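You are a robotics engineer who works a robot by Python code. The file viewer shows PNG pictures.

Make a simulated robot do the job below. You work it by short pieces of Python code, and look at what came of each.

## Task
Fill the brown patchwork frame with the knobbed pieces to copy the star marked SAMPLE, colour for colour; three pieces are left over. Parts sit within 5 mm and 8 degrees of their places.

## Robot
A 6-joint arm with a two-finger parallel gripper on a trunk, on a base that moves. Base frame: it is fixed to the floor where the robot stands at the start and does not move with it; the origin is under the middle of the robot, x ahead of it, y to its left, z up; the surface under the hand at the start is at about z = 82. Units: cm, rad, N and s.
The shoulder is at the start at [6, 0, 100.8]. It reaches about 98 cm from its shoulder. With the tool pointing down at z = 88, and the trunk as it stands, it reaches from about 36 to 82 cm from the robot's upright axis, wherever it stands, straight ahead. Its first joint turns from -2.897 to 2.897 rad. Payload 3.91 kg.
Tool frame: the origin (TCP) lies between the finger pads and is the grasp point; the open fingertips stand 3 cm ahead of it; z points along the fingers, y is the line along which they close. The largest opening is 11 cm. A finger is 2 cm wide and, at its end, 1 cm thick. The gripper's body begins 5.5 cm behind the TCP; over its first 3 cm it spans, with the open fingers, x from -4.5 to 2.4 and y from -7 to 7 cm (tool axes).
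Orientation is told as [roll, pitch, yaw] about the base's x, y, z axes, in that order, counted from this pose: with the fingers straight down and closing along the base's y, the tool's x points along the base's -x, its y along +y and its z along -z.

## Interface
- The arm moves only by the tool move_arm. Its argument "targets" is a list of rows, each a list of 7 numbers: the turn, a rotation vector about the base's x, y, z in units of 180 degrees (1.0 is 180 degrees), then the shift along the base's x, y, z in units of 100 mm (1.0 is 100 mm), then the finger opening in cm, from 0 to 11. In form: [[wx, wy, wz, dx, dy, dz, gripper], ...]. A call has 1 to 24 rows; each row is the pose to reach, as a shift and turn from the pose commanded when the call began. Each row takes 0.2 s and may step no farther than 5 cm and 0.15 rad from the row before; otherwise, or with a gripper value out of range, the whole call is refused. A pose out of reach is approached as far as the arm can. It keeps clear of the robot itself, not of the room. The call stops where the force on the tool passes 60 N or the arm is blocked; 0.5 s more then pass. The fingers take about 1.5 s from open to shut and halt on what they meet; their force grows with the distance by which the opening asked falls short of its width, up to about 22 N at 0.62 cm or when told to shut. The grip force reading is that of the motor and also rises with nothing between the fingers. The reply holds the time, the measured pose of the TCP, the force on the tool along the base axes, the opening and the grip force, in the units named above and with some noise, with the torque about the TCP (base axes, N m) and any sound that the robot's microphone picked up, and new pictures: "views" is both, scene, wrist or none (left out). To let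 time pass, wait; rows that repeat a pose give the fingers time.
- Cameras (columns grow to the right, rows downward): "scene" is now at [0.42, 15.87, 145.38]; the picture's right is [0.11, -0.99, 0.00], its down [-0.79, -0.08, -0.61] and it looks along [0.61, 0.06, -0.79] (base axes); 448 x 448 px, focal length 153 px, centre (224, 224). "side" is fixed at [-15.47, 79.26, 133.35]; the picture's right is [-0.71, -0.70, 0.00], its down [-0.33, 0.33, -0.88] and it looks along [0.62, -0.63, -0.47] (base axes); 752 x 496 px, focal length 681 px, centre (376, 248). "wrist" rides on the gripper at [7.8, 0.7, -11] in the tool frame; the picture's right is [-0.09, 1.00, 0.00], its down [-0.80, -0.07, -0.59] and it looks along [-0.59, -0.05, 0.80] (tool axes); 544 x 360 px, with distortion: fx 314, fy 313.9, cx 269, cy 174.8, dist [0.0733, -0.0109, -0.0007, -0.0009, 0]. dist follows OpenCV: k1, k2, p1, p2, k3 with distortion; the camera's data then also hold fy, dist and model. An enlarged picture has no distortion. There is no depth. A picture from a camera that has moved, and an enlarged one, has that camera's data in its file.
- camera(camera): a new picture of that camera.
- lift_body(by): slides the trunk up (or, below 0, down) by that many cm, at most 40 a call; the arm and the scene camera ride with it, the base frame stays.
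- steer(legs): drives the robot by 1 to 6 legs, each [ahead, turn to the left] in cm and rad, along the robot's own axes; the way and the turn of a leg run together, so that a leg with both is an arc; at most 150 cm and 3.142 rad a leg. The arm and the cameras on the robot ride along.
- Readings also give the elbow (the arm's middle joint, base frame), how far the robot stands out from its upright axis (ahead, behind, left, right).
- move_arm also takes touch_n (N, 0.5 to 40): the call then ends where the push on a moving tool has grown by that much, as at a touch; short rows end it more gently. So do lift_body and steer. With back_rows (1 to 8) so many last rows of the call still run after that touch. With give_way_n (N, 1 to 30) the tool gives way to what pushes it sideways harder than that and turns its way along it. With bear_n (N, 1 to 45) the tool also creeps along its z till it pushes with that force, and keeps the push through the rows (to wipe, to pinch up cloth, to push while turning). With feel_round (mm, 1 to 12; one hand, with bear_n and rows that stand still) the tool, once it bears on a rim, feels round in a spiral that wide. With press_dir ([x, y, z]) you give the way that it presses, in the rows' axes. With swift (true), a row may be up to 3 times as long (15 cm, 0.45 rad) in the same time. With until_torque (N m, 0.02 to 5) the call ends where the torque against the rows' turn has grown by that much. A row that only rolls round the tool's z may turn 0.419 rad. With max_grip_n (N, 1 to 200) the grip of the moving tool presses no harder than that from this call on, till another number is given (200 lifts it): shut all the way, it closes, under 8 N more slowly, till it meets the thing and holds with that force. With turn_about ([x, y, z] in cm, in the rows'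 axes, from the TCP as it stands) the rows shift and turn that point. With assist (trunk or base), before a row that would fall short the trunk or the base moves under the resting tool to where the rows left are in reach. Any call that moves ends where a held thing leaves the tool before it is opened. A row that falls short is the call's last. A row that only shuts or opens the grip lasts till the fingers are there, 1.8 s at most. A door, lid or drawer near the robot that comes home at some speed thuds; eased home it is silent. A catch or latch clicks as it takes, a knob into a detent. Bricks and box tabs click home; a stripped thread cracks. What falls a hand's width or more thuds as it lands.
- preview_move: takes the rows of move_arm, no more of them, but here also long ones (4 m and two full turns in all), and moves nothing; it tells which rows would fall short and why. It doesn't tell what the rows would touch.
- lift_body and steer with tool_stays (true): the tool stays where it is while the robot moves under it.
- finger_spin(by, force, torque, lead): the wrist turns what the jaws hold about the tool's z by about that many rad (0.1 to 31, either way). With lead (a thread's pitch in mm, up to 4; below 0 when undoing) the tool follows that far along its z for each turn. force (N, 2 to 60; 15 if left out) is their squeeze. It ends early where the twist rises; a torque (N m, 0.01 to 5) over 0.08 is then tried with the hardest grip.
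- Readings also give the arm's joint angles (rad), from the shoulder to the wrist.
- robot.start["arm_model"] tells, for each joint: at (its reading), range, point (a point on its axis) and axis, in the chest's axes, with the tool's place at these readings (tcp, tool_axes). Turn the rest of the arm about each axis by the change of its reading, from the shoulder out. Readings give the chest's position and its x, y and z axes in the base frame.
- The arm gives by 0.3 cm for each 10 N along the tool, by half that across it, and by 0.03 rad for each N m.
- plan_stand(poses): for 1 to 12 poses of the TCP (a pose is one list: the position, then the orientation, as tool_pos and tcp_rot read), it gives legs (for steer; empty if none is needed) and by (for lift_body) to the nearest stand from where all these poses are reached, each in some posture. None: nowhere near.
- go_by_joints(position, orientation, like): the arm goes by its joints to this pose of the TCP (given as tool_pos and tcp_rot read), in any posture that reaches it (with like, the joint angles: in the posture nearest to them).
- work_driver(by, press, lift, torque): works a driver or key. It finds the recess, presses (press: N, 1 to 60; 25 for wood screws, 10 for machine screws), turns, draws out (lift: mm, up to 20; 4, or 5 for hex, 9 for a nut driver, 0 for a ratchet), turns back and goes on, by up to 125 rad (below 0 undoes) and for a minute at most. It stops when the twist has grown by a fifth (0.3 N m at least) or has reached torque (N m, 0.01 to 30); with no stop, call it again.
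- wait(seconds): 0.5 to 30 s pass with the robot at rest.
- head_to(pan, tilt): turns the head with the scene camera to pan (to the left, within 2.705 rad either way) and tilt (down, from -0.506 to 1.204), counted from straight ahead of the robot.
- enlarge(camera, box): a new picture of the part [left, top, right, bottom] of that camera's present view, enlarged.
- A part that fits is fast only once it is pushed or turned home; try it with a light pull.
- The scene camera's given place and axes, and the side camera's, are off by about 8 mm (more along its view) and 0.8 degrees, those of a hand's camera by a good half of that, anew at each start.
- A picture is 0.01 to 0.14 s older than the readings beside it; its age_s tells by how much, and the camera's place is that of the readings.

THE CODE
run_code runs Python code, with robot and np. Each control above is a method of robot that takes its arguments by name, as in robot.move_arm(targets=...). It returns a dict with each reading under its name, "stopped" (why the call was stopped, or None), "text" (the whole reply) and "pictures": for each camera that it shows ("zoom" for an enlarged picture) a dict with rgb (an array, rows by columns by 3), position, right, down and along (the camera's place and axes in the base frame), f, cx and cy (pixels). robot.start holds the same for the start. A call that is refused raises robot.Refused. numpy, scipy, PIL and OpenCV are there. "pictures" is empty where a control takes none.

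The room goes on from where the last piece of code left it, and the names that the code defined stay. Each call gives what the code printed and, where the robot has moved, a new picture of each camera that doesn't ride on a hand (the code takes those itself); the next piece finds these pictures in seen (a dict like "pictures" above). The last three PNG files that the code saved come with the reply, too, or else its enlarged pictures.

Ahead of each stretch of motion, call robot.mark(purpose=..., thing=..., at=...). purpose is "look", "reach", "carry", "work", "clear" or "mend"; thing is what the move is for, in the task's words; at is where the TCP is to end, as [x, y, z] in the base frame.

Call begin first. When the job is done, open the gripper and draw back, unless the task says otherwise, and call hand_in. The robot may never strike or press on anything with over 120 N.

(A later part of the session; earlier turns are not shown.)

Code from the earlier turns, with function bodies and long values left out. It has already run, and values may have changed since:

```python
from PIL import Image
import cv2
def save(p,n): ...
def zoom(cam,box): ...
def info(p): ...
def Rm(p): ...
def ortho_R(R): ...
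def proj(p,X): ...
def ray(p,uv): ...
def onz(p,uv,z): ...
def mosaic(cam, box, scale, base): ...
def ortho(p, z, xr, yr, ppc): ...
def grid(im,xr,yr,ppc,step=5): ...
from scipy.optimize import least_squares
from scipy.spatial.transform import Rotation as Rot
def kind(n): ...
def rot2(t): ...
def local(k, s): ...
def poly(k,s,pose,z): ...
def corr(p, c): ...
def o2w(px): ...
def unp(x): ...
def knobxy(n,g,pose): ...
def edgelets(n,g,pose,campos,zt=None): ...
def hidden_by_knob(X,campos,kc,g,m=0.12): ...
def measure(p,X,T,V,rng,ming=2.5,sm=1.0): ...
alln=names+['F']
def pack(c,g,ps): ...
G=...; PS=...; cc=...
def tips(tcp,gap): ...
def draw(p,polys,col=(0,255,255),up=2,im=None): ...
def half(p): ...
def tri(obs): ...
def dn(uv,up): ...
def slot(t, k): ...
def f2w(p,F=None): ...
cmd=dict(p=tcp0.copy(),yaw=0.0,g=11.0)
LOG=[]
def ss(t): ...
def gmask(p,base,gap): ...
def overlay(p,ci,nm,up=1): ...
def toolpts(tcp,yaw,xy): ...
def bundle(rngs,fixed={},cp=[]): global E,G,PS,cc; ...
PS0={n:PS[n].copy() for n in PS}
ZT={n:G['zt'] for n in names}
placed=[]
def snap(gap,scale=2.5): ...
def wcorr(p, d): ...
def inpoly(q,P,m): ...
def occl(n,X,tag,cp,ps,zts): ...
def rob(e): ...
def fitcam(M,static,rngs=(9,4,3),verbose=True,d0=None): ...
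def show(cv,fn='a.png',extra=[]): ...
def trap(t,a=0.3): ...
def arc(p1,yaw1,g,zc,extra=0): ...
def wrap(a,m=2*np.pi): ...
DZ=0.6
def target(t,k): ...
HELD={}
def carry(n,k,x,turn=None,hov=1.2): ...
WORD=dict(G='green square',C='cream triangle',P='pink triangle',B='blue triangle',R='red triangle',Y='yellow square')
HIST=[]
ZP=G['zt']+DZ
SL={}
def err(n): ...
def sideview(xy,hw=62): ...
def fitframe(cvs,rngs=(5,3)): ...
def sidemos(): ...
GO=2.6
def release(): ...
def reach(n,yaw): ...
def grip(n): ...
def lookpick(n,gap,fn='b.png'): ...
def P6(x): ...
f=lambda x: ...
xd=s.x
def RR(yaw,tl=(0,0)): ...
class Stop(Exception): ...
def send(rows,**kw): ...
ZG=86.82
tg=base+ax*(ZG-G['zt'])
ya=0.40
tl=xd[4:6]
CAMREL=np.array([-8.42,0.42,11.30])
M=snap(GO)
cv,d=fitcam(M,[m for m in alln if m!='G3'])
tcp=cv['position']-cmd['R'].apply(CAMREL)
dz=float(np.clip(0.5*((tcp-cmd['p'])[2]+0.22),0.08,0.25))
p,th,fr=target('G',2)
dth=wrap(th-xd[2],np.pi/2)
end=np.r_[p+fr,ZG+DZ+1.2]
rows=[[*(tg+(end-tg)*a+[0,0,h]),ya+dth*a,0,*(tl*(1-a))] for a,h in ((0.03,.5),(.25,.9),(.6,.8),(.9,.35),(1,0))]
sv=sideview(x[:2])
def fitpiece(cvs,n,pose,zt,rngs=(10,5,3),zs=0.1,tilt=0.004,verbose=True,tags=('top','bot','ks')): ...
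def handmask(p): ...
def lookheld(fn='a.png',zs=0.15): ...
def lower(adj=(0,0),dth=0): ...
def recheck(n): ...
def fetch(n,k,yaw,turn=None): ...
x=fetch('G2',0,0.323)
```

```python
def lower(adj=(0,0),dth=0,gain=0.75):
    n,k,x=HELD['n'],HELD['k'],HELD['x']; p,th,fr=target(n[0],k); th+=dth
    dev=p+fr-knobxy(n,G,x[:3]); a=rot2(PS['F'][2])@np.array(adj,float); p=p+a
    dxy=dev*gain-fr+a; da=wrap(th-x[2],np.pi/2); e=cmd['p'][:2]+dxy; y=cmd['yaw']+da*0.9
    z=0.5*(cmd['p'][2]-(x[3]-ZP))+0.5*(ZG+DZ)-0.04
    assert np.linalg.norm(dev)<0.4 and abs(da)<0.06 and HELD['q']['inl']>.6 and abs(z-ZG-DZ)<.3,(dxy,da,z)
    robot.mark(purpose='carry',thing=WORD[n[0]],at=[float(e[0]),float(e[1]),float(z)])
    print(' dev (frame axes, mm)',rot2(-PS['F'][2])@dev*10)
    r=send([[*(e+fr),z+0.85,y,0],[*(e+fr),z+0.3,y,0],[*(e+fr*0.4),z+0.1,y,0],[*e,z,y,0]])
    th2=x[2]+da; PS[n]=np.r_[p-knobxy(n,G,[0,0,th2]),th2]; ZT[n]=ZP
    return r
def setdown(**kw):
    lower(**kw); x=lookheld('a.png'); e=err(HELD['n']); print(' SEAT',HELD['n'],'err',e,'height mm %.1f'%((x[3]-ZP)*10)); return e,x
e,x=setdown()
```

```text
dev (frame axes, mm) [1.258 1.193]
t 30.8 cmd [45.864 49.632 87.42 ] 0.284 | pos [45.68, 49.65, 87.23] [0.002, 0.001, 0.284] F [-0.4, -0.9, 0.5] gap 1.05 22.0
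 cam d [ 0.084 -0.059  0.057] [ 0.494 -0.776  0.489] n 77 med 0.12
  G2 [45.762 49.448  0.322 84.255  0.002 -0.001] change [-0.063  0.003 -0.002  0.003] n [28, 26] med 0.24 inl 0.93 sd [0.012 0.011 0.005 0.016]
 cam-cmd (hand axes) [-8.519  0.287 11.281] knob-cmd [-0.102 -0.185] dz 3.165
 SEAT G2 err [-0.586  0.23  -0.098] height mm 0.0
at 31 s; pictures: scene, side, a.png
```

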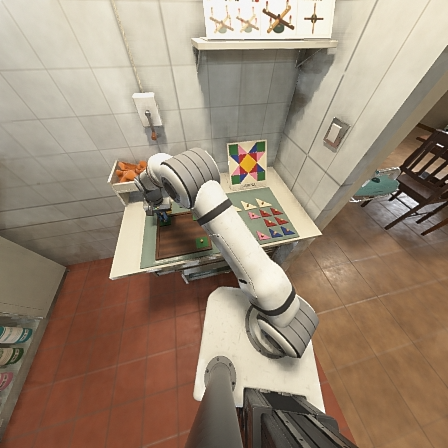

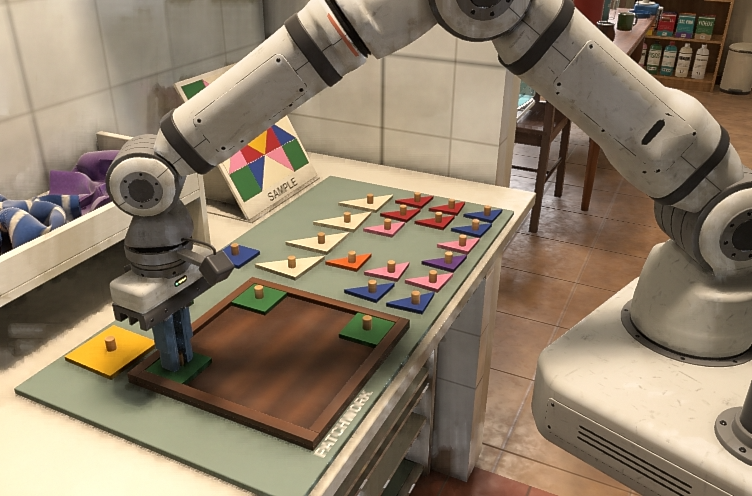

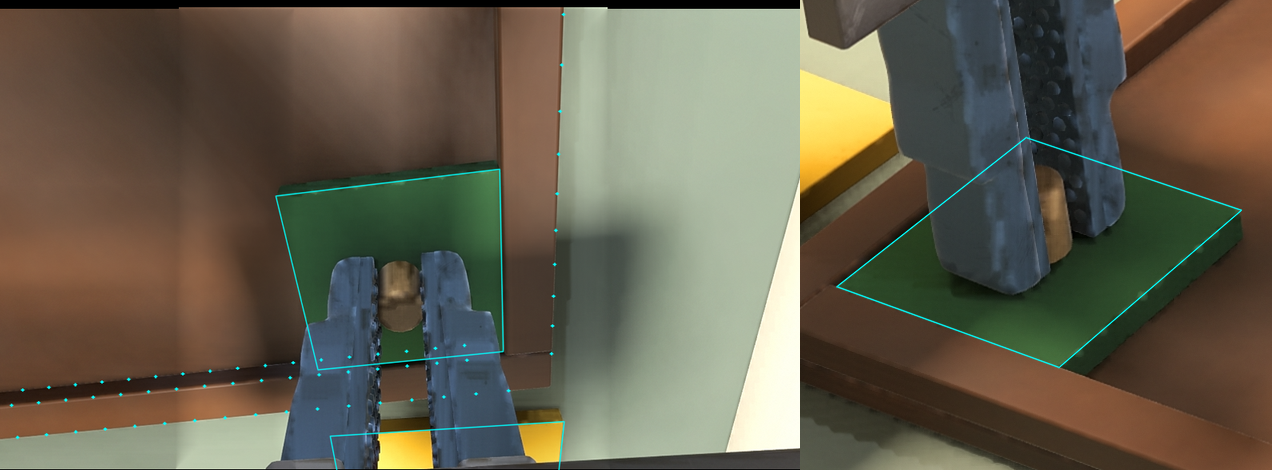

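```python
x=fetch('G1',1,0.31)
e,x=setdown(gain=0.9,adj=-0.2*slot('G',1)[2])
```

```text
t 31.6 cmd [45.864 49.632 87.42 ] 0.284 | pos [45.66, 49.52, 87.2] [0.002, 0.001, 0.284] F [-0.2, 0.4, 0.0] gap 2.59 0.1
t 34.1 cmd [59.674 43.267 86.82 ] 0.31 | pos [59.69, 43.38, 86.81] [-0.005, 0.0, 0.313] F [0.2, -0.3, -1.2] gap 2.59 0.0
t 34.9 cmd [59.674 43.267 86.82 ] 0.31 | pos [59.71, 43.39, 86.78] [-0.005, 0.0, 0.313] F [0.7, -0.3, 0.0] gap 1.05 21.6
 placed G2 err mm,deg [-0.439  0.545 -0.039] n 47 inl 0.98
 cam d [-0.002 -0.101  0.048] [-1.63   0.155 -0.298] n 67 med 0.1
  G1 [59.719 43.16   0.264 83.653 -0.    -0.001] change [ 0.045 -0.107 -0.001  0.002] n [36] med 0.38 inl 0.89 sd [0.008 0.009 0.005 0.01 ]
 cam-cmd (hand axes) [-8.4    0.399 11.192] knob-cmd (hand axes) [ 0.011 -0.115]
t 38.1 cmd [30.252 44.19  88.62 ] 0.369 | pos [30.19, 44.05, 88.58] [-0.002, 0.004, 0.367] F [0.0, 0.3, -0.1] gap 1.05 21.8
 cam d [-0.157 -0.087  0.085] [-2.141 -1.626  3.012] n 55 med 0.35
  G1 [30.315 44.053  0.321 85.573 -0.     0.003] change [ 0.012 -0.033 -0.002  0.121] n [12, 46] med 0.25 inl 0.83 sd [0.011 0.007 0.005 0.012]
 cam-cmd (hand axes) [-8.731  0.396 11.334] knob-cmd [ 0.063 -0.137] dz 3.047
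 dev (frame axes, mm) [-0.005  0.354]
t 39.0 cmd [30.013 44.334 87.319] 0.371 | pos [29.97, 44.23, 87.17] [-0.001, 0.005, 0.369] F [2.3, -0.4, 2.9] gap 1.05 22.0
 cam d [0.07  0.035 0.179] [ 0.25  -0.581 -0.493] n 59 med 0.23
  G1 [30.124 44.167  0.317 84.222 -0.     0.   ] change [ 0.048 -0.033 -0.006 -0.029] n [7, 8] med 0.13 inl 1.00 sd [0.039 0.017 0.011 0.033]
 cam-cmd (hand axes) [-8.406  0.35  11.317] knob-cmd [ 0.111 -0.167] dz 3.097
 SEAT G1 err [ 0.055 -0.166 -0.356] height mm -0.3
at 39 s; pictures: scene, side, b.png, a.png
```

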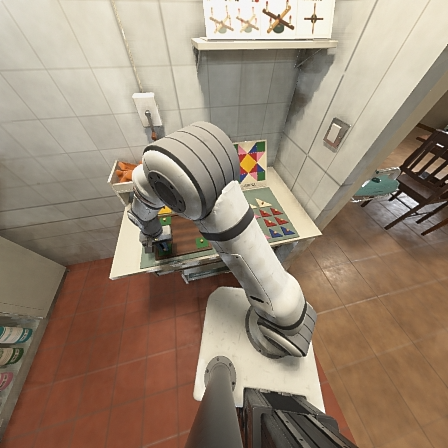

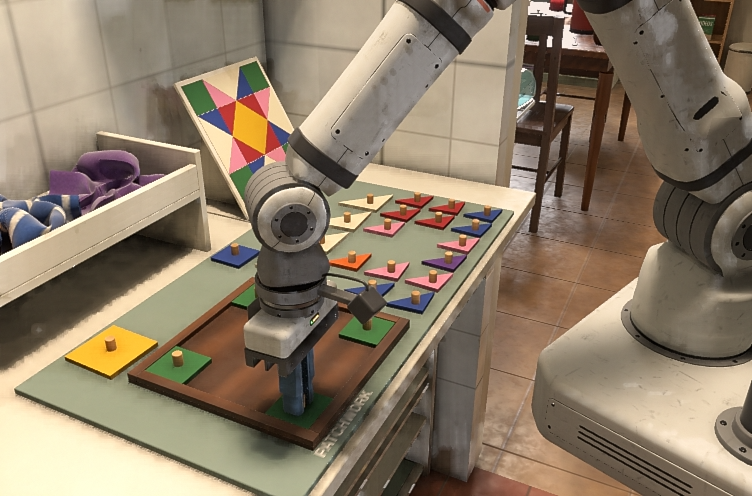

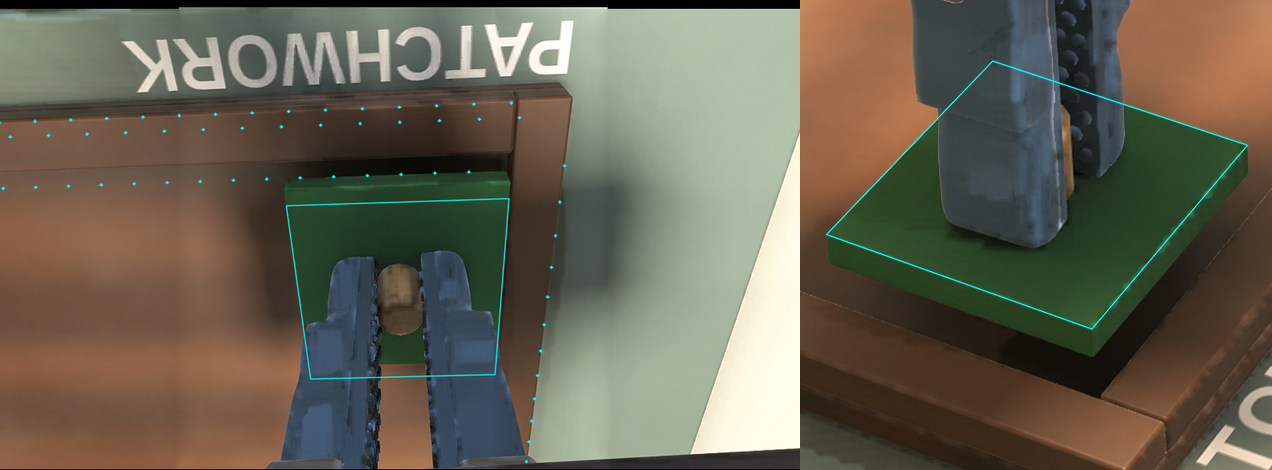

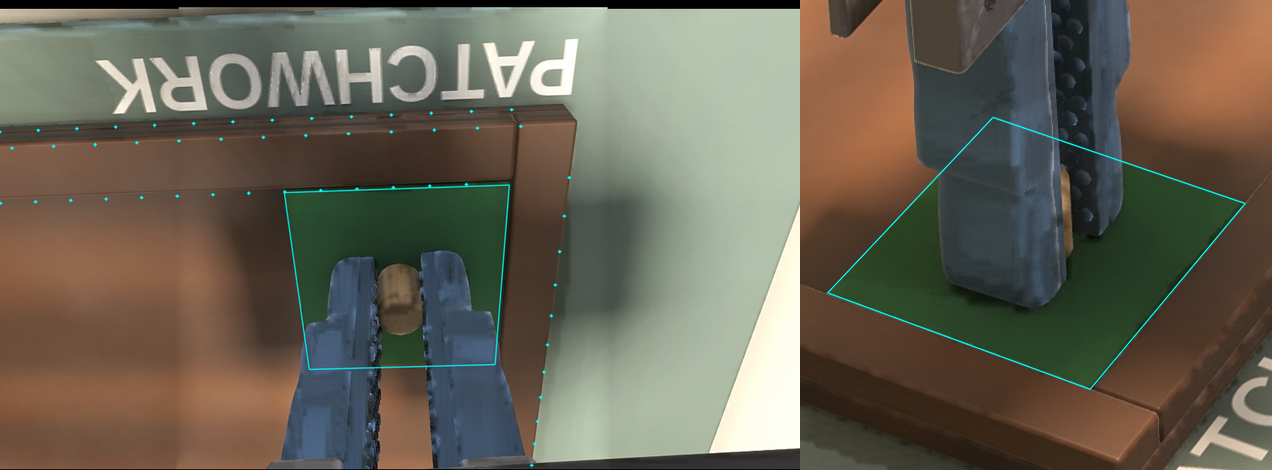

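```python
CAMREL=np.array([-8.42,0.38,11.28])
def fitcam(M,static,rngs=(8,4,3),verbose=True):
    base=corr(M,cc[2]); dm=np.zeros(6)
    dm[:3]=0.6*(cmd['p']+cmd['R'].apply(CAMREL)-base['position'])+0.4*np.array([0,-.05,.11])
    cv=wcorr(base,dm); Xs=[];Ts=[]
    for n in static:
        X,T,V,tag=edgelets(n,G,PS[n],cv['position'],ZT.get(n)); uv=proj(cv,X)
        if not ((uv>0).all(1)&(uv[:,0]<M['rgb'].shape[1])&(uv[:,1]<M['rgb'].shape[0])).any(): continue
        V=V&~occl(n,X,tag,cv['position'],PS,ZT)&~np.isin(tag,['kb']); Xs.append(X[V]); Ts.append(T[V])
    XA,TA=np.concatenate(Xs),np.concatenate(Ts); best=None
    for st in ((0,0),(.1,0),(-.1,0),(0,.1),(0,-.1)):
        d=dm.copy(); d[:2]+=st
        for rng in rngs:
            ok,mm,nn=measure(wcorr(base,d),XA,TA,np.ones(len(XA),bool),rng); X,ms,ns=XA[ok],mm[ok],nn[ok]; sc=max(.7,rng/4)
            f=lambda d: np.r_[rob(((proj(wcorr(base,d),X)-ms)*ns).sum(1)/sc)*.5,(d-dm)/[.08,.08,.08,.0015,.0015,.0015]]
            d=least_squares(f,d,x_scale=[1,1,1,.05,.05,.05]).x
        e=((proj(wcorr(base,d),X)-ms)*ns).sum(1); sco=np.exp(-e**2).sum()
        if best is None or sco>best[0]: best=(sco,d,e)
    _,d,e=best
    if verbose: print(' cam d',(d-dm)[:3],d[3:]*1000,'n',len(e),'med',round(float(np.median(abs(e))),2))
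    return wcorr(base,d),d
x=fetch('C1',3,cmd['yaw'])
```

```text
t 39.8 cmd [30.013 44.334 87.319] 0.371 | pos [29.92, 44.28, 87.15] [-0.003, 0.005, 0.369] F [0.4, -0.1, 1.2] gap 2.55 0.0
t 43.5 cmd [55.454 24.466 86.82 ] 0.371 | pos [55.21, 24.13, 86.84] [-0.001, 0.005, 0.369] F [-1.3, 0.0, -0.1] gap 2.55 0.1
t 44.3 cmd [55.454 24.466 86.82 ] 0.371 | pos [55.23, 24.14, 86.81] [-0.001, 0.005, 0.369] F [0.3, -1.1, -0.4] gap 1.09 22.7
 placed G1 err mm,deg [-0.393  0.517 -0.051] n 28 inl 1.00
 cam d [-0.083 -0.077 -0.019] [-0.148 -0.194 -0.023] n 162 med 0.48
  C1 [55.895 24.054  0.249 83.65   0.001 -0.   ] change [ 0.084 -0.197  0.006 -0.002] n [29] med 0.45 inl 0.97 sd [0.01  0.015 0.004 0.01 ]
 cam-cmd (hand axes) [-8.588  0.328 11.328] knob-cmd (hand axes) [ 0.005 -0.215]
t 47.1 cmd [43.396 31.019 88.62 ] -0.34 | pos [43.37, 31.04, 88.59] [-0.002, 0.001, -0.341] F [-0.1, -0.9, 0.1] gap 1.09 21.7
 cam d [ 0.042  0.172 -0.006] [-0.832  0.02   1.266] n 219 med 0.19
  C1 [43.362 30.615 -0.463 85.691  0.001  0.   ] change [-0.099  0.195 -0.001  0.24 ] n [27, 35] med 0.42 inl 0.61 sd [0.013 0.014 0.004 0.022]
 cam-cmd (hand axes) [-8.433  0.56  11.312] knob-cmd [-0.165 -0.009] dz 2.929
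at 47 s; pictures: scene, side, b.png
```

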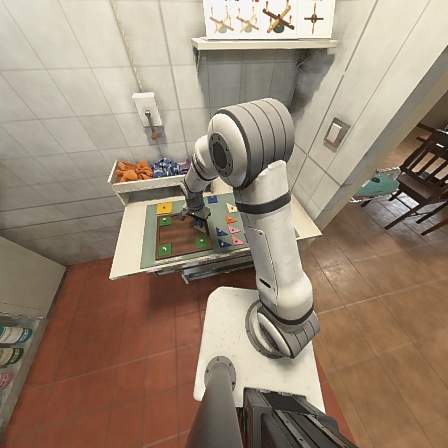

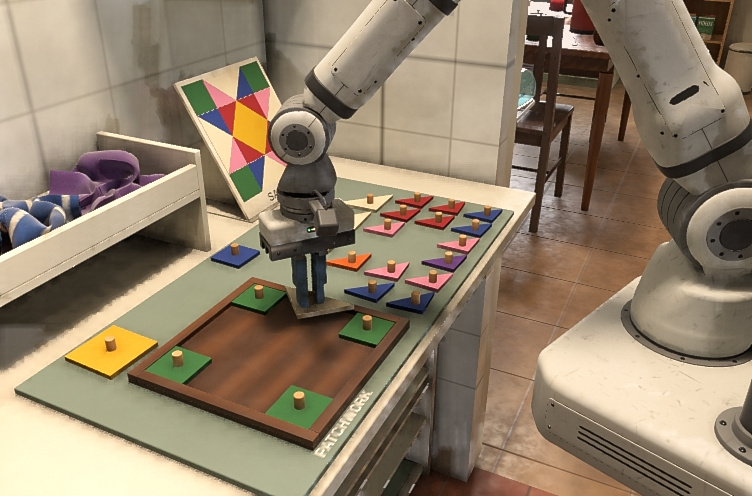

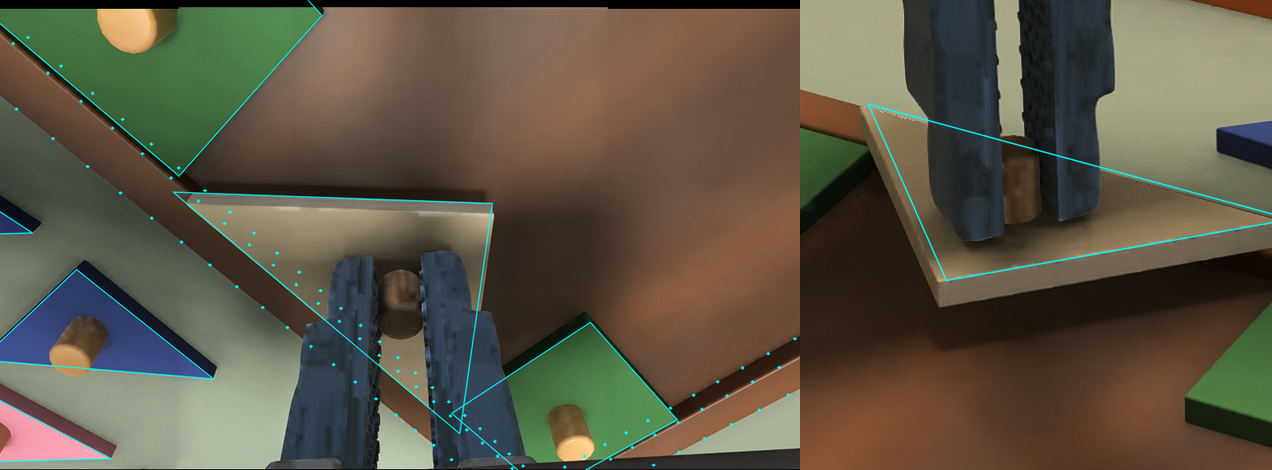

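```python
def transfer(cv0,x0,cv1):
    R0,R1=ortho_R(Rm(cv0)),ortho_R(Rm(cv1)); D=R1.T@R0
    p=D@(np.r_[x0[:2],x0[3]]-cv0['position'])+cv1['position']; v=D@[np.cos(x0[2]),np.sin(x0[2]),0]
    return np.r_[p[:2],np.arctan2(v[1],v[0]),p[2]]
def multifit(cvs,n,x0,zs,tilt,starts=((0,0),(.12,0),(-.12,0),(0,.12),(0,-.12))):
    best=None
    for st in starts:
        x,q=fitpiece(cvs,n,x0[:3]+np.r_[st,0],x0[3],rngs=(7,4,3),zs=zs,tilt=tilt,verbose=False); sc=q['n']*q['inl']
        if best is None or sc>best[0]+1: best=(sc,x,q)
    _,x,q=best; print(' ',n,x,'change',x[:4]-x0[:4],'n',q['n'],'med %.2f inl %.2f'%(q['med'],q['inl']),'sd',q['sd'][:4]); return x,q
def lookpick(n,gap,fn='c.png'):
    M=snap(gap); cv,d=fitcam(M,[m for m in alln if m!=n or gap>2])
    tcp=cv['position']-cmd['R'].apply(CAMREL); ey=cmd['R'].apply([0,1,0])[:2]; x0=np.r_[PS[n],G['zt']]
    if gap<2: x0[:2]+=ey*((tcp[:2]-knobxy(n,G,PS[n]))@ey-0.06)
    x,q=multifit([cv],n,x0,0.01,0.004)
    PS[n]=x[:3].copy(); rel=cv['position']-cmd['p']; rel[:2]=rot2(-cmd['yaw'])@rel[:2]
    print(' cam-cmd (hand axes)',rel,'knob-cmd (hand axes)',rot2(-cmd['yaw'])@(knobxy(n,G,x[:3])-cmd['p'][:2]))
    HIST.append(dict(cmd=dict(cmd),M=M,cv=cv,x=x,n=n,PS={m:PS[m].copy() for m in PS},ZT=dict(ZT))); HELD['ref']=(cv,x)
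    return x
def lookheld(fn='a.png',zs=0.05):
    n=HELD['n']; M=snap(1.1); cv,d=fitcam(M,[m for m in alln if m!=n]); x0=transfer(*HELD['ref'],cv); x0[2]=PS[n][2]+wrap(x0[2]-PS[n][2])
    sv=handmask(sideview(x0[:2])); x,q=multifit([cv,sv],n,x0,zs,0.006,starts=((0,0),))
    PS[n]=x[:3].copy(); ZT[n]=x[3]; show(cv,fn); HELD.update(x=x,q=q,cv=cv,M=M,sv=sv,chg=x[:4]-x0)
    im=np.array(Image.open(fn)); s2=draw(sv,[poly(kind(n),G[kind(n)],PS[n],ZT[n])],up=1)[13:483,110:642]; Image.fromarray(np.hstack([im[:,180:920],s2])).save(fn)
    rel=cv['position']-cmd['p']; rel[:2]=rot2(-cmd['yaw'])@rel[:2]
    print(' cam-cmd (hand axes)',rel,'knob-cmd',knobxy(n,G,x[:3])-cmd['p'][:2],'dz',round(cmd['p'][2]-x[3],3))
    HIST.append(dict(cmd=dict(cmd),M=M,cv=cv,x=x,n=n,PS={m:PS[m].copy() for m in PS},ZT=dict(ZT)))
    return x
HELD['ref']=(HIST[-2]['cv'],HIST[-2]['x']); x=lookheld('b.png')
```

```text
cam d [ 0.043  0.171 -0.006] [-0.81   0.019  1.268] n 218 med 0.19
  C1 [43.759 30.562 -0.462 85.449 -0.    -0.003] change [ 0.004 -0.02  -0.002 -0.025] n 71 med 0.21 inl 0.94 sd [0.009 0.01  0.003 0.017]
 cam-cmd (hand axes) [-8.433  0.559 11.311] knob-cmd [ 0.231 -0.062] dz 3.171
at 47 s; pictures: b.png
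```

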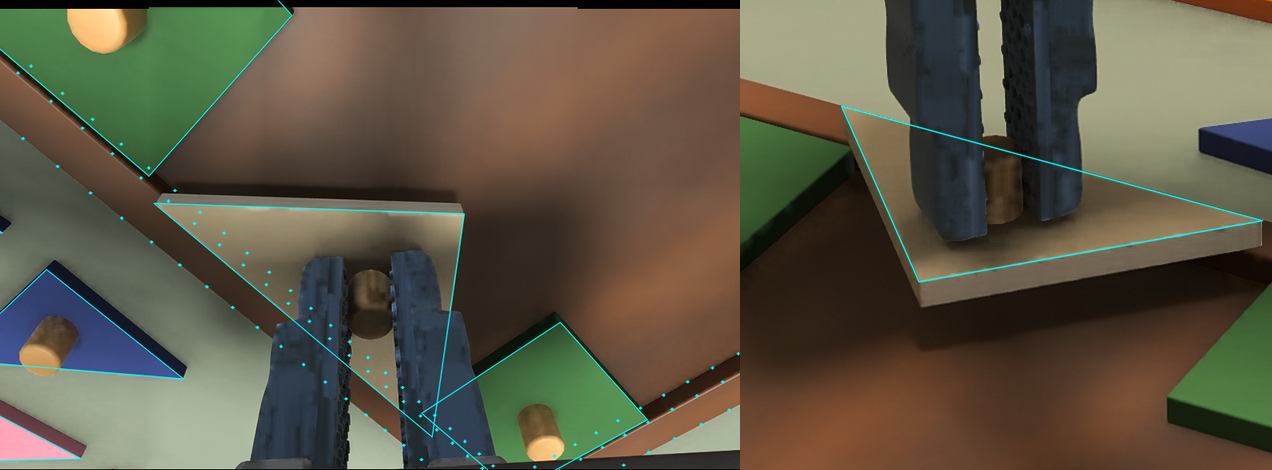

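```python
def truetcp(cv): return cv['position']-cmd['R'].apply(CAMREL)
def sep(P,Q):
    best=-9
    for A_,B_ in ((P,Q),(Q,P)):
        c=A_.mean(0)
        for i in range(len(A_)):
            a,b=A_[i,:2],A_[(i+1)%len(A_),:2]; t=(b-a)/np.linalg.norm(b-a); no=np.array([t[1],-t[0]]); no*=np.sign(no@(a-c[:2])); best=max(best,((B_[:,:2]-a)@no).min())
    return best
def gaps(n,pose,lim=0.35):
    P=poly(kind(n),G[kind(n)],pose,0); out={m:sep(P,poly(kind(m),G[kind(m)],PS[m],0)) for m in placed if m!=n}
    out['rim']=G['FI']/2-abs((P[:,:2]-PS['F'][:2])@rot2(PS['F'][2])).max()
    return {k:round(float(v*10),1) for k,v in out.items() if v<lim}
def posefor(n,p,th): return np.r_[p-knobxy(n,G,[0,0,th]),th]
def plan(n,k):
    """final knob place (kept 0.5 mm off what lies there) and the entry offset with most room"""
    p,th,fr=target(n[0],k)
    def allg(q):
        P=poly(kind(n),G[kind(n)],posefor(n,q,th),0); L=(P[:,:2]-PS['F'][:2])@rot2(PS['F'][2])
        return np.r_[[sep(P,poly(kind(m),G[kind(m)],PS[m],0)) for m in placed if m!=n],G['FI']/2-abs(L).max(0)]
    pf=p+least_squares(lambda d: np.r_[d,4*np.minimum(allg(p+d)-(0.06 if n!='Y' else .2),0)],[1e-3,1e-3]).x
    pe=pf+fr+least_squares(lambda d: np.r_[d,3*np.minimum(allg(pf+fr+d)-0.22,0)],[1e-3,1e-3]).x
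    return pf,th,pe-pf
def carry(n,k,x,turn=None,hov=1.1):
    t=n[0]; p,th,fr=plan(n,k)
    dth=wrap(th-x[2],np.pi/2 if t in 'GY' else 2*np.pi)
    if turn is not None: dth=turn+wrap(dth-turn,np.pi/2 if t in 'GY' else 2*np.pi)
    off=rot2(dth)@(knobxy(n,G,x[:3])-truetcp(HELD['ref'][0])[:2])
    end=np.r_[p+fr-off,cmd['p'][2]+DZ+hov]
    robot.mark(purpose='carry',thing=WORD[t],at=[float(p[0]),float(p[1]),float(cmd['p'][2]+DZ)])
    rows,sw=arc(end,cmd['yaw']+dth,0.0,91.6)
    PS[n]=posefor(n,p+fr,x[2]+dth); ZT[n]=G['zt']+DZ+hov; HELD.update(n=n,k=k)
    return send(rows,**({'swift':True} if sw else {}))
def lower(gain=0.8,over=0.15):
    n,k,x=HELD['n'],HELD['k'],HELD['x']; p,th,fr=plan(n,k)
    dev=p+fr-knobxy(n,G,x[:3]); ae=(truetcp(HELD['cv'])-cmd['p'])[:2]
    da=wrap(th-x[2],np.pi/2); en=cmd['p'][:2]+dev+(1-gain)*ae; e=en-fr*(1+over); y=cmd['yaw']+da*0.9
    z=0.6*(cmd['p'][2]-(x[3]-ZP))+0.4*(ZG+DZ)-0.03
    print(' dev (frame axes, mm)',rot2(-PS['F'][2])@dev*10,'entry gaps',gaps(n,posefor(n,p+fr,th)),'final gaps',gaps(n,posefor(n,p,th)))
    assert np.linalg.norm(dev)<0.45 and abs(da)<0.06 and HELD['q']['inl']>.7 and abs(z-ZG-DZ)<.3 and abs(HELD['chg'][[0,1,3]]).max()<0.12,(dev,da,z)
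    robot.mark(purpose='carry',thing=WORD[n[0]],at=[float(e[0]),float(e[1]),float(z)])
    r=send([[*en,z+0.85,y,0],[*en,z+0.3,y,0],[*(0.4*en+0.6*e),z+0.1,y,0],[*e,z,y,0]])
    PS[n]=posefor(n,p,x[2]+da); ZT[n]=ZP
    return r
def setdown(**kw):
    r=lower(**kw); x=lookheld('a.png'); n=HELD['n']; e=err(n); print(' SEAT',n,'err',e,'height mm %.1f'%((x[3]-ZP)*10),'gaps',gaps(n,PS[n]))
    assert abs(x[3]-ZP)<0.16 and np.linalg.norm(e[:2])<1.8 and r['force'][2]<7
    return e,x
e,x=setdown()
```

```text
dev (frame axes, mm) [-2.793 -0.379] entry gaps {'G4': 1.7, 'G3': 1.6, 'rim': 2.5} final gaps {'G4': 2.2, 'G3': 1.3, 'rim': 0.8}
t 48.1 cmd [43.163 30.724 87.392] -0.34 | pos [43.11, 30.75, 87.24] [-0.001, -0.001, -0.341] F [2.6, 0.6, 2.7] gap 1.09 22.0
 cam d [0.035 0.102 0.063] [-0.303 -0.295  1.293] n 183 med 0.21
  C1 [43.552 30.223 -0.462 84.252  0.    -0.003] change [-0.001 -0.023 -0.002 -0.016] n 66 med 0.15 inl 0.94 sd [0.009 0.01  0.003 0.017]
 cam-cmd (hand axes) [-8.403  0.504 11.328] knob-cmd [ 0.257 -0.105] dz 3.14
 SEAT C1 err [ 0.24  -0.447 -0.017] height mm 0.0 gaps {'G4': 2.0, 'G3': 1.8, 'rim': 0.3}
at 48 s; pictures: scene, side, a.png
```

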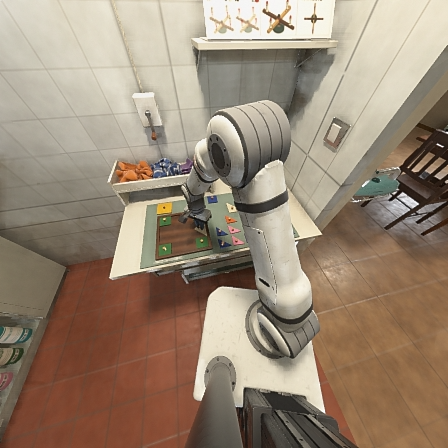

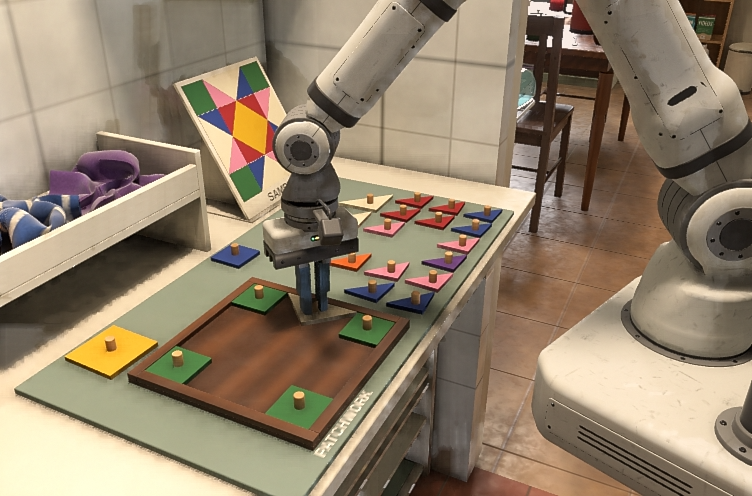

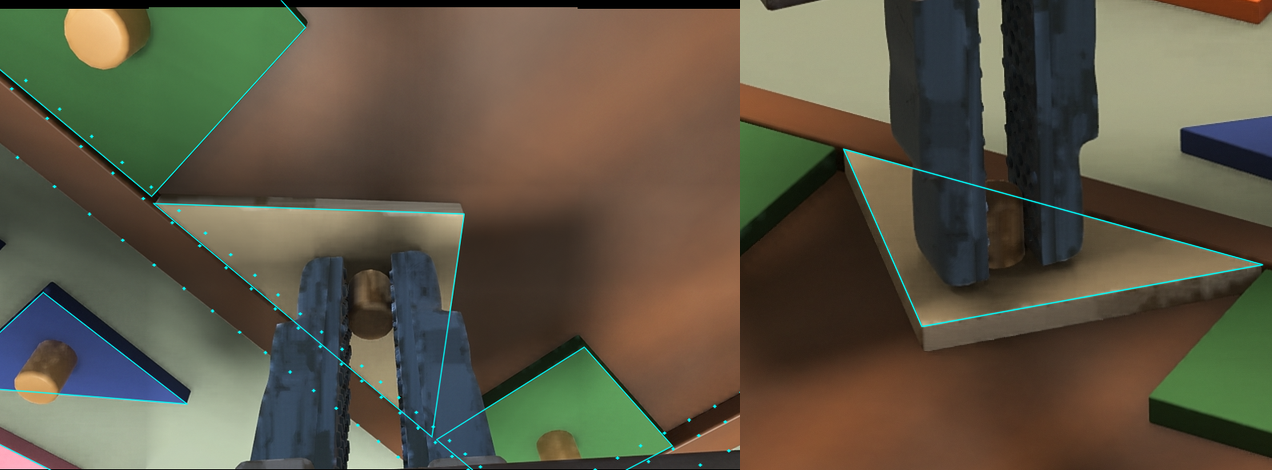

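```python
def arc(p1,yaw1,g,zc,extra=0):
    p0=cmd['p']; y0=cmd['yaw']; p1=np.asarray(p1,float); D=np.linalg.norm((p1-p0)[:2]); dy=yaw1-y0
    a=0.3 if max(D/4.6,abs(dy)/0.145)<8 else 0.19
    Nx=int(np.ceil(max(D/(1-a)/4.6,abs(dy)/(1-a)/0.147,5))); Nx=min(Nx,20-extra); N=Nx+4
    rows=[]
    for i in range(1,N+1):
        s=float(trap((i-1.9)/Nx,a))
        z=p0[2]+(zc-p0[2])*ss(i/3.2)+(p1[2]-zc)*ss((i-(N-3.4))/3.4)+1.0*np.sin(np.pi*s)
        rows.append([*(p0[:2]+(p1-p0)[:2]*s),z,y0+dy*s,g])
    rows=np.array(rows); st=np.diff(np.r_[[np.r_[p0,y0,g]],rows],axis=0)
    swift=bool(np.linalg.norm(st[:,:3],axis=1).max()>4.98 or abs(st[:,3]).max()>0.1497)
    pv=robot.preview_move(targets=[[0,0,float(wrap(r[3]-y0)/np.pi),*[float(v) for v in (r[:3]-p0)/10],float(g)] for r in rows])['text']
    assert 'every row is in reach' in pv,pv
    return rows.tolist(),swift
x=fetch('C3',1,cmd['yaw'],turn=2.3)
```

```text
t 48.6 cmd [43.163 30.724 87.392] -0.34 | pos [43.22, 30.7, 87.2] [-0.001, 0.001, -0.341] F [0.1, 1.4, -0.5] gap 2.56 0.0
t 52.0 cmd [61.031  7.805 86.82 ] -0.34 | pos [61.3, 7.82, 86.57] [-0.001, -0.001, -0.341] F [0.0, 0.6, -0.3] gap 2.56 0.0
t 52.7 cmd [61.031  7.805 86.82 ] -0.34 | pos [61.3, 7.81, 86.56] [-0.001, -0.001, -0.341] F [0.1, -0.8, 0.8] gap 1.08 21.9
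 placed C1 err mm,deg [ 0.252 -0.503 -0.14 ] n 56 inl 0.88
 cam d [ 0.075  0.098 -0.003] [-0.66  -0.869  0.672] n 174 med 0.19
  C3 [61.46   7.736  0.385 83.652  0.    -0.   ] change [ 0.01  -0.004 -0.006  0.   ] n 2 med 0.00 inl 1.00 sd [0.158 0.369 0.007 0.01 ]
 cam-cmd (hand axes) [-8.279  0.542 11.223] knob-cmd (hand axes) [0.011 0.104]
t 57.8 cmd [37.735 47.186 88.52 ] 1.955 | pos [37.91, 46.97, 88.67] [-0.003, -0.002, 1.951] F [1.5, -2.1, 4.3] gap 1.08 22.4
 cam d [ 0.123 -0.223  0.059] [-0.308  0.001  0.312] n 173 med 0.37
  C3 [37.771 47.253  2.7   85.61   0.001  0.   ] change [-0.103  0.005  0.024  0.026] n 13 med 0.89 inl 0.54 sd [0.039 0.023 0.007 0.032]
 cam-cmd (hand axes) [-8.702  0.361 11.453] knob-cmd [ 0.176 -0.325] dz 2.91
at 58 s; pictures: scene, side, b.png
```

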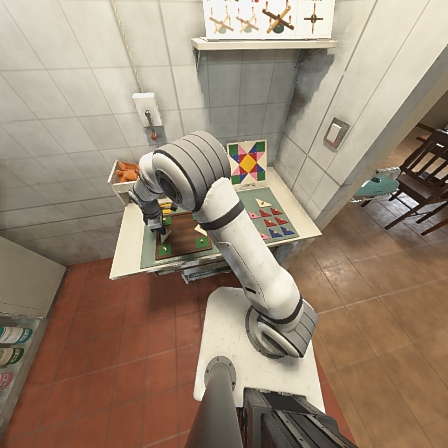

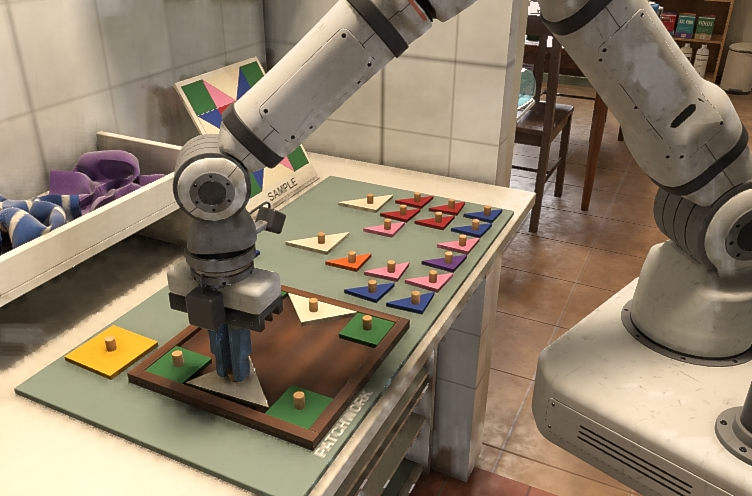

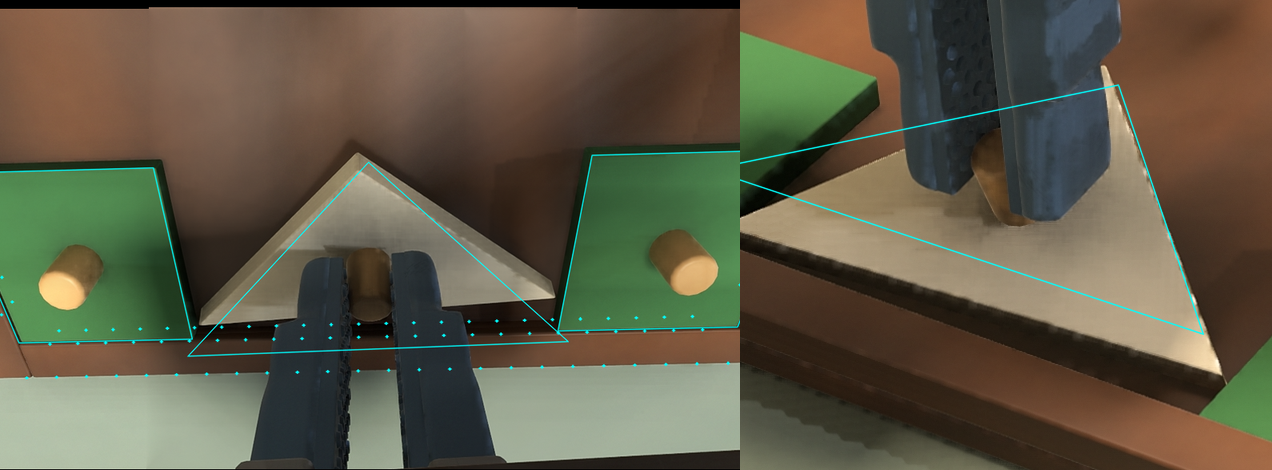

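```python
Image.fromarray(HIST[-2]['M']['rgb']).resize((1088,470)).save('a.png')
sv=sideview([38,47],hw=70); save(sv,'b.png')
wz=zoom('wrist',[175,55,385,194]); save(wz,'c.png')
print(LOG[-1][1]['text'])
```

```text
time: 57.8
tool_pos: [37.91, 46.97, 88.67]
tcp_rot: [-0.003, -0.002, 1.951]
force: [1.5, -2.1, 4.3]
moment: [0.0, 0.01, -0.01]
finger_gap: 1.08
gripper_force: 22.4
joint angles: [-0.976, 0.63, 0.0, 1.669, -0.002, 0.84, -0.972]
elbow: [21.0, 22.13, 130.92]
joints allow a turn about the tool's z of: [3.84, -1.92]
trunk travel left (down, up): [-43.3, 17.7]
robot x, y, heading: [-0.3, 0.15, -0.001]
stands out: [43.9, 26.0, 52.9, 26.3]
chest position: [-0.07, -0.02, 100.93]
chest axes: [[1.0, 0.0, 0.0], [0.0, 1.0, 0.0005], [0.0, -0.0005, 1.0]]
head pan, tilt: [0.106, 0.916]
at 58 s; pictures: a.png, b.png, c.png
```

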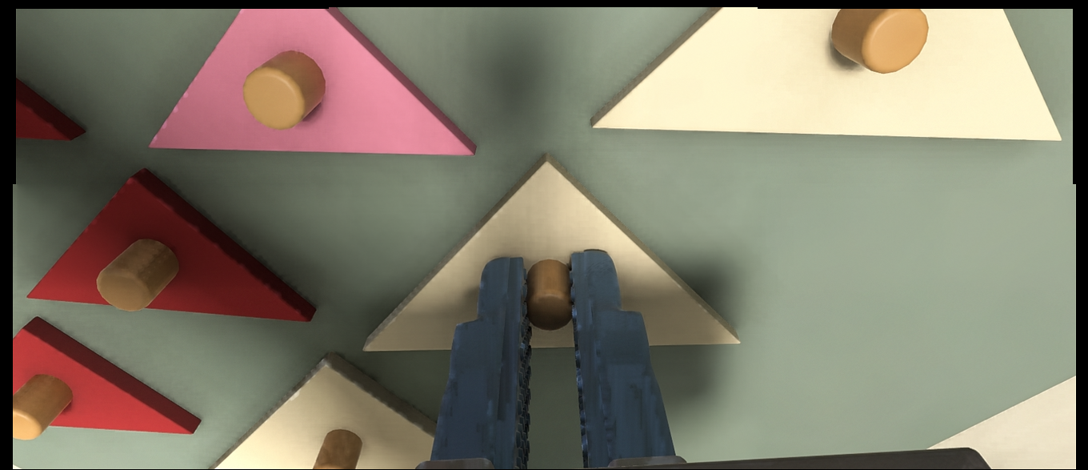

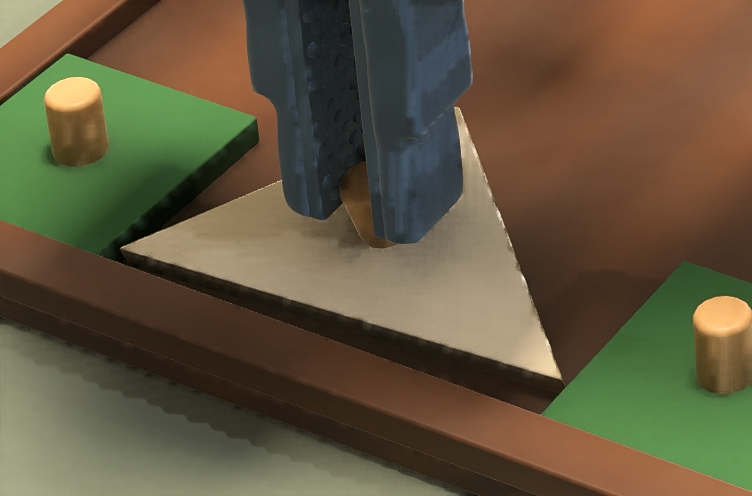

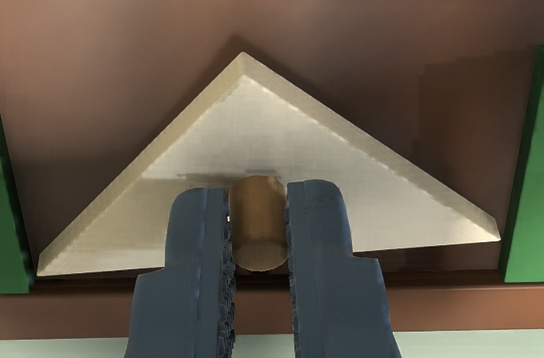

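```python
def P6(n,x):
    l=local(kind(n),G[kind(n)]); kk=knobxy(n,G,[0,0,0])
    L=np.r_[np.c_[l,np.zeros(len(l))],np.c_[l,np.full(len(l),-G['th'])],[[*kk,0],[*kk,G['kh']]]]
    return RR(x[2],x[4:6]).apply(L)+[x[0],x[1],x[3]]
cvh,dd=fitcam(HELD['M'],[m for m in alln if m!='C3']); wzc=wcorr(corr(half(wz),cc[2]),dd)
f=lambda x: np.r_[(proj(sv,P6('C3',x)[:3])-[(561,380),(457,106),(121,248)]).ravel(),(proj(wzc,P6('C3',x)[[0,1,2,4]])-[(500,240),(245,75),(38,276),(242,51)]).ravel()]
s=least_squares(f,[37.8,47,2.68,84.8,0,0]); xc=s.x; print(xc,s.fun); Pc=P6('C3',xc); 
tof=lambda P: np.c_[(P[:,:2]-PS['F'][:2])@rot2(PS['F'][2]),P[:,2]]
print(tof(Pc)); print('tcp',tof(truetcp(cvh)[None]))
h=HIST[-2]; f=lambda x: np.r_[(proj(h['cv'],P6('C3',x)[[0,1,2,4]])-np.array([(739,343),(548,161),(363,351),(547,153)])*1.25).ravel(),x[4:6]*3]
s=least_squares(f,h['x']); print('at grasp',s.x,s.fun,PS0['C3'])
Image.fromarray(draw(h['cv'],[poly('C',G['C'],PS0[m],G['zt']) for m in ('C2','C3','C4')],up=1)).resize((1088,470)).save('a.png')
```

```text
cam d [ 0.047 -0.062  0.124] [ 1.608 -1.881 -0.532] n 141 med 0.25
[37.861 47.216  2.743 84.923 -0.336 -0.136] [-1.479  1.739 -2.695 -2.97  -6.23   1.435  5.602 -0.847  1.029 -1.18  -2.242 -1.609  2.995 -2.133]
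[[-5.466 10.04  84.29 ]
 [ 0.238  5.346 86.198]
 [ 5.302 10.721 84.28 ]
 [-5.452  9.81  83.683]
 [ 0.252  5.116 85.591]
 [ 5.316 10.491 83.672]
 [ 0.05   8.313 85.07 ]
 [ 0.016  8.873 86.55 ]]
tcp [[-0.088  8.609 88.757]]
at grasp [61.577  7.676  0.382 83.451 -0.014 -0.015] [-0.174  0.109 -0.321  0.361  0.136  0.171  0.366 -0.614 -0.041 -0.046] [61.416  7.644  0.391]
at 58 s; pictures: a.png
```

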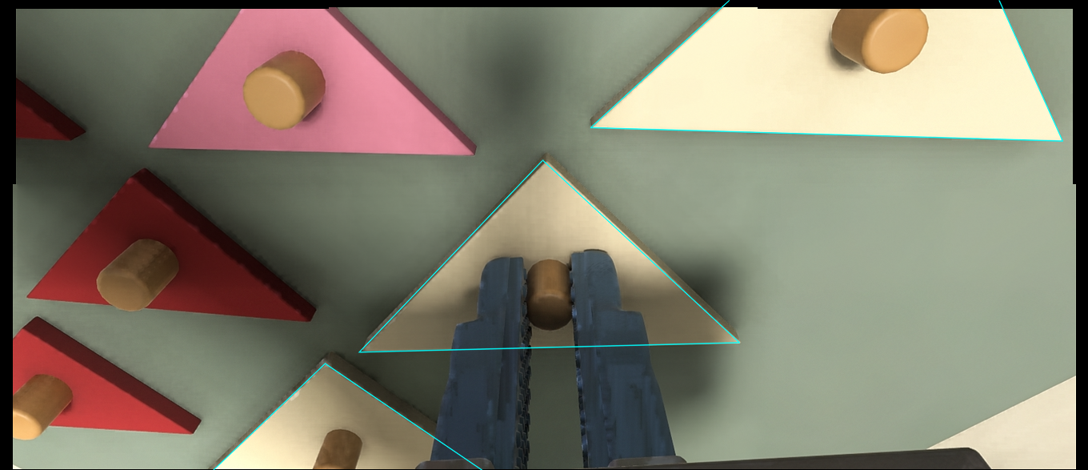

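```python
import inspect
_edg=edgelets
def edgelets(n,g,pose,campos,zt=None):
    X,T,V,tag=_edg(n,g,pose,campos,zt)
    if n!='F' and campos[2]<106:
        m=np.isin(tag,['top','bot']); no=np.c_[T[:,1],-T[:,0],np.zeros(len(T))]; no*=np.sign(((X[:,:2]-np.asarray(pose[:2]))*no[:,:2]).sum(1))[:,None]
        d=campos-X; vis=(d*no).sum(1)/d[:,2]; V=V|(m&(vis>0.2))|((tag=='bot')&(vis>0))
    return X,T,V,tag
robot.mark(purpose='mend',thing='cream triangle',at=[float(v) for v in cmd['p']])
r=send([[*cmd['p'],cmd['yaw'],GO]])
th=xc[2]; mid=(Pc[3,:2]+Pc[5,:2])/2; l=local('C',G['C']); PS['C3']=np.r_[mid-rot2(th)@((l[0]+l[2])/2),th]; ZT['C3']=ZP
M=snap(GO); cv,d=fitcam(M,[m for m in alln if m!='C3']); sv=handmask(sideview([38,47],hw=70))
x,q=multifit([cv,sv],'C3',np.r_[PS['C3'],ZP],0.01,0.004,starts=[(a,b) for a in (0,-.2,.2) for b in (0,-.2,.2)]); PS['C3']=x[:3].copy(); print(err('C3'),gaps('C3',x[:3]))
show(cv,'a.png'); Image.fromarray(draw(sv,[poly('C',G['C'],x,ZP)],up=1)).save('b.png')
```

```text
t 59.0 cmd [37.735 47.186 88.52 ] 1.955 | pos [37.93, 46.98, 88.63] [-0.001, -0.002, 1.951] F [0.2, 0.0, -0.1] gap 2.57 0.0
 cam d [ 0.125 -0.234  0.108] [ 0.149 -2.739 -0.458] n 222 med 0.3
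  C3 [38.083 46.796  2.743 84.256  0.    -0.   ] change [ 0.092 -0.098 -0.     0.005] n 70 med 0.21 inl 0.96 sd [0.007 0.006 0.002 0.007]
[ 1.288 -9.396  3.624] {'G2': 1.7, 'G1': 2.3}
at 59 s; pictures: scene, side, a.png, b.png
```

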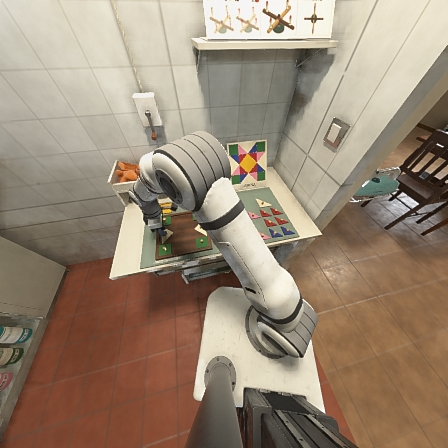

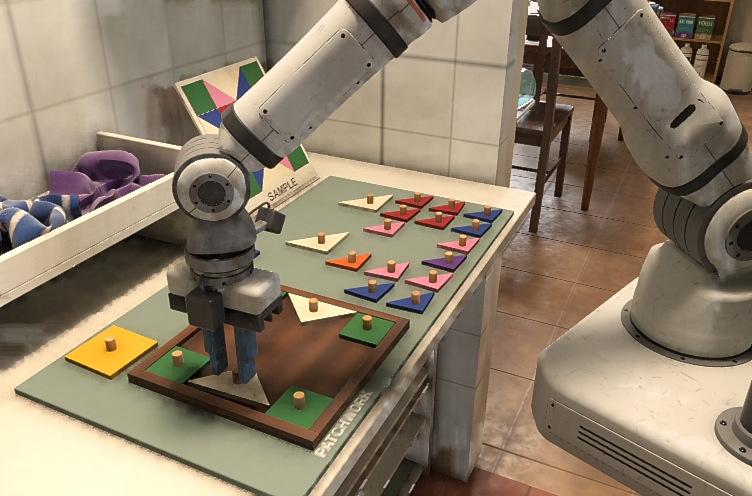

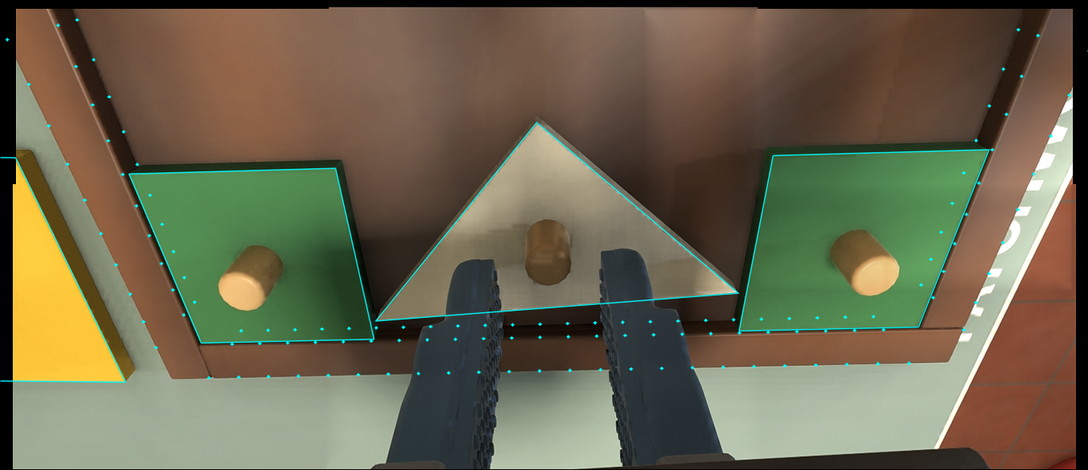

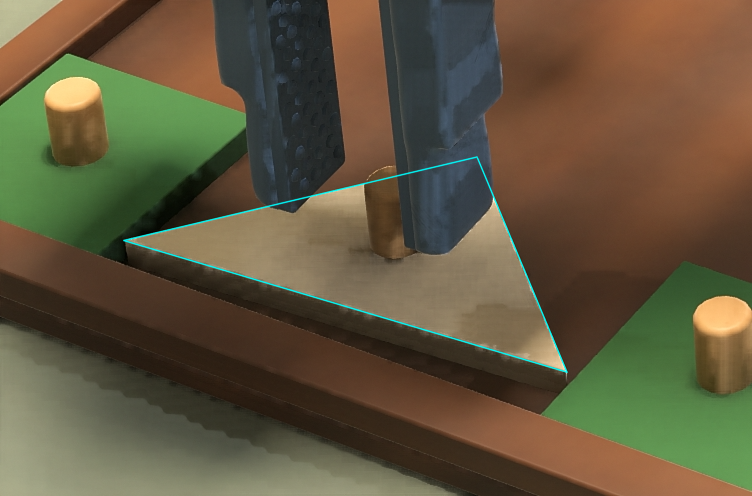

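```python
GN=8
def grip(n):
    r=send([[*cmd['p'],cmd['yaw'],0.0]],max_grip_n=GN); assert 0.95<r['finger_gap']<1.35; return r
ae=truetcp(cv)-cmd['p']; print(ae)
tg=np.r_[knobxy('C3',G,x[:3]),ZG+DZ]-ae*[.8,.8,.5]; y=cmd['yaw']; p0=cmd['p'].copy()
robot.mark(purpose='mend',thing='cream triangle',at=[float(v) for v in tg])
send([[*(p0+(tg-p0)*a),y,GO] for a in (.35,.8,1)]); grip('C3')
M=snap(1.1); cv,d=fitcam(M,[m for m in alln if m!='C3']); sv=handmask(sideview([38,47],hw=70))
x,q=multifit([cv,sv],'C3',np.r_[PS['C3'],ZP],0.01,0.004); HELD['ref']=(cv,x); assert q['inl']>.8 and q['n']>40
p,th,fr=plan('C3',1); d=p-knobxy('C3',G,x[:3]); da=wrap(th-x[2]); p0=cmd['p'].copy(); print(d,da)
robot.mark(purpose='mend',thing='cream triangle',at=[float(p[0]),float(p[1]),float(p0[2])])
send([[*(p0[:2]+d*a),p0[2]+h,y+da*b,0] for a,b,h in ((.15,.4,.12),(.55,.9,.15),(.88,1,.1),(1.02,1,-.02))])
PS['C3']=posefor('C3',p,x[2]+da); x=lookheld(); print(err('C3'),gaps('C3',x[:3]),x[3]-ZP)
```

```text
[ 0.142 -0.254  0.213]
t 59.9 cmd [38.127 46.613 87.313] 1.955 | pos [38.21, 46.55, 87.26] [-0.001, -0.002, 1.951] F [-0.6, 0.5, 1.5] gap 2.55 0.0
t 61.5 cmd [38.127 46.613 87.313] 1.955 | pos [38.23, 46.56, 87.27] [0.001, 0.002, 1.957] F [0.2, -0.4, 1.5] gap 1.1 8.5
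 cam d [ 0.12  -0.075 -0.029] [ 0.115 -2.649  1.409] n 218 med 0.26
  C3 [38.222 46.847  2.747 84.255  0.    -0.   ] change [0.139 0.051 0.005 0.004] n 72 med 0.14 inl 0.99 sd [0.007 0.005 0.002 0.007]
[-0.561  0.798] -0.06802461485091005
t 62.6 cmd [37.554 47.427 87.293] 1.887 | pos [37.54, 47.35, 87.22] [0.0, 0.0, 1.888] F [0.5, -2.6, 3.6] gap 1.1 8.4
 cam d [ 0.112 -0.102  0.023] [-0.097 -2.305 -0.199] n 205 med 0.25
  C3 [37.638 47.554  2.679 84.244 -0.001 -0.001] change [-0.002 -0.001  0.     0.003] n 54 med 0.14 inl 1.00 sd [0.007 0.006 0.002 0.014]
 cam-cmd (hand axes) [-8.622  0.359 11.3  ] knob-cmd [ 0.216 -0.269] dz 3.05
[-0.789 -0.811 -0.031] {'G2': 2.3, 'G1': 1.5, 'rim': 1.6} -0.008124342039437238
at 63 s; pictures: scene, side, a.png
```

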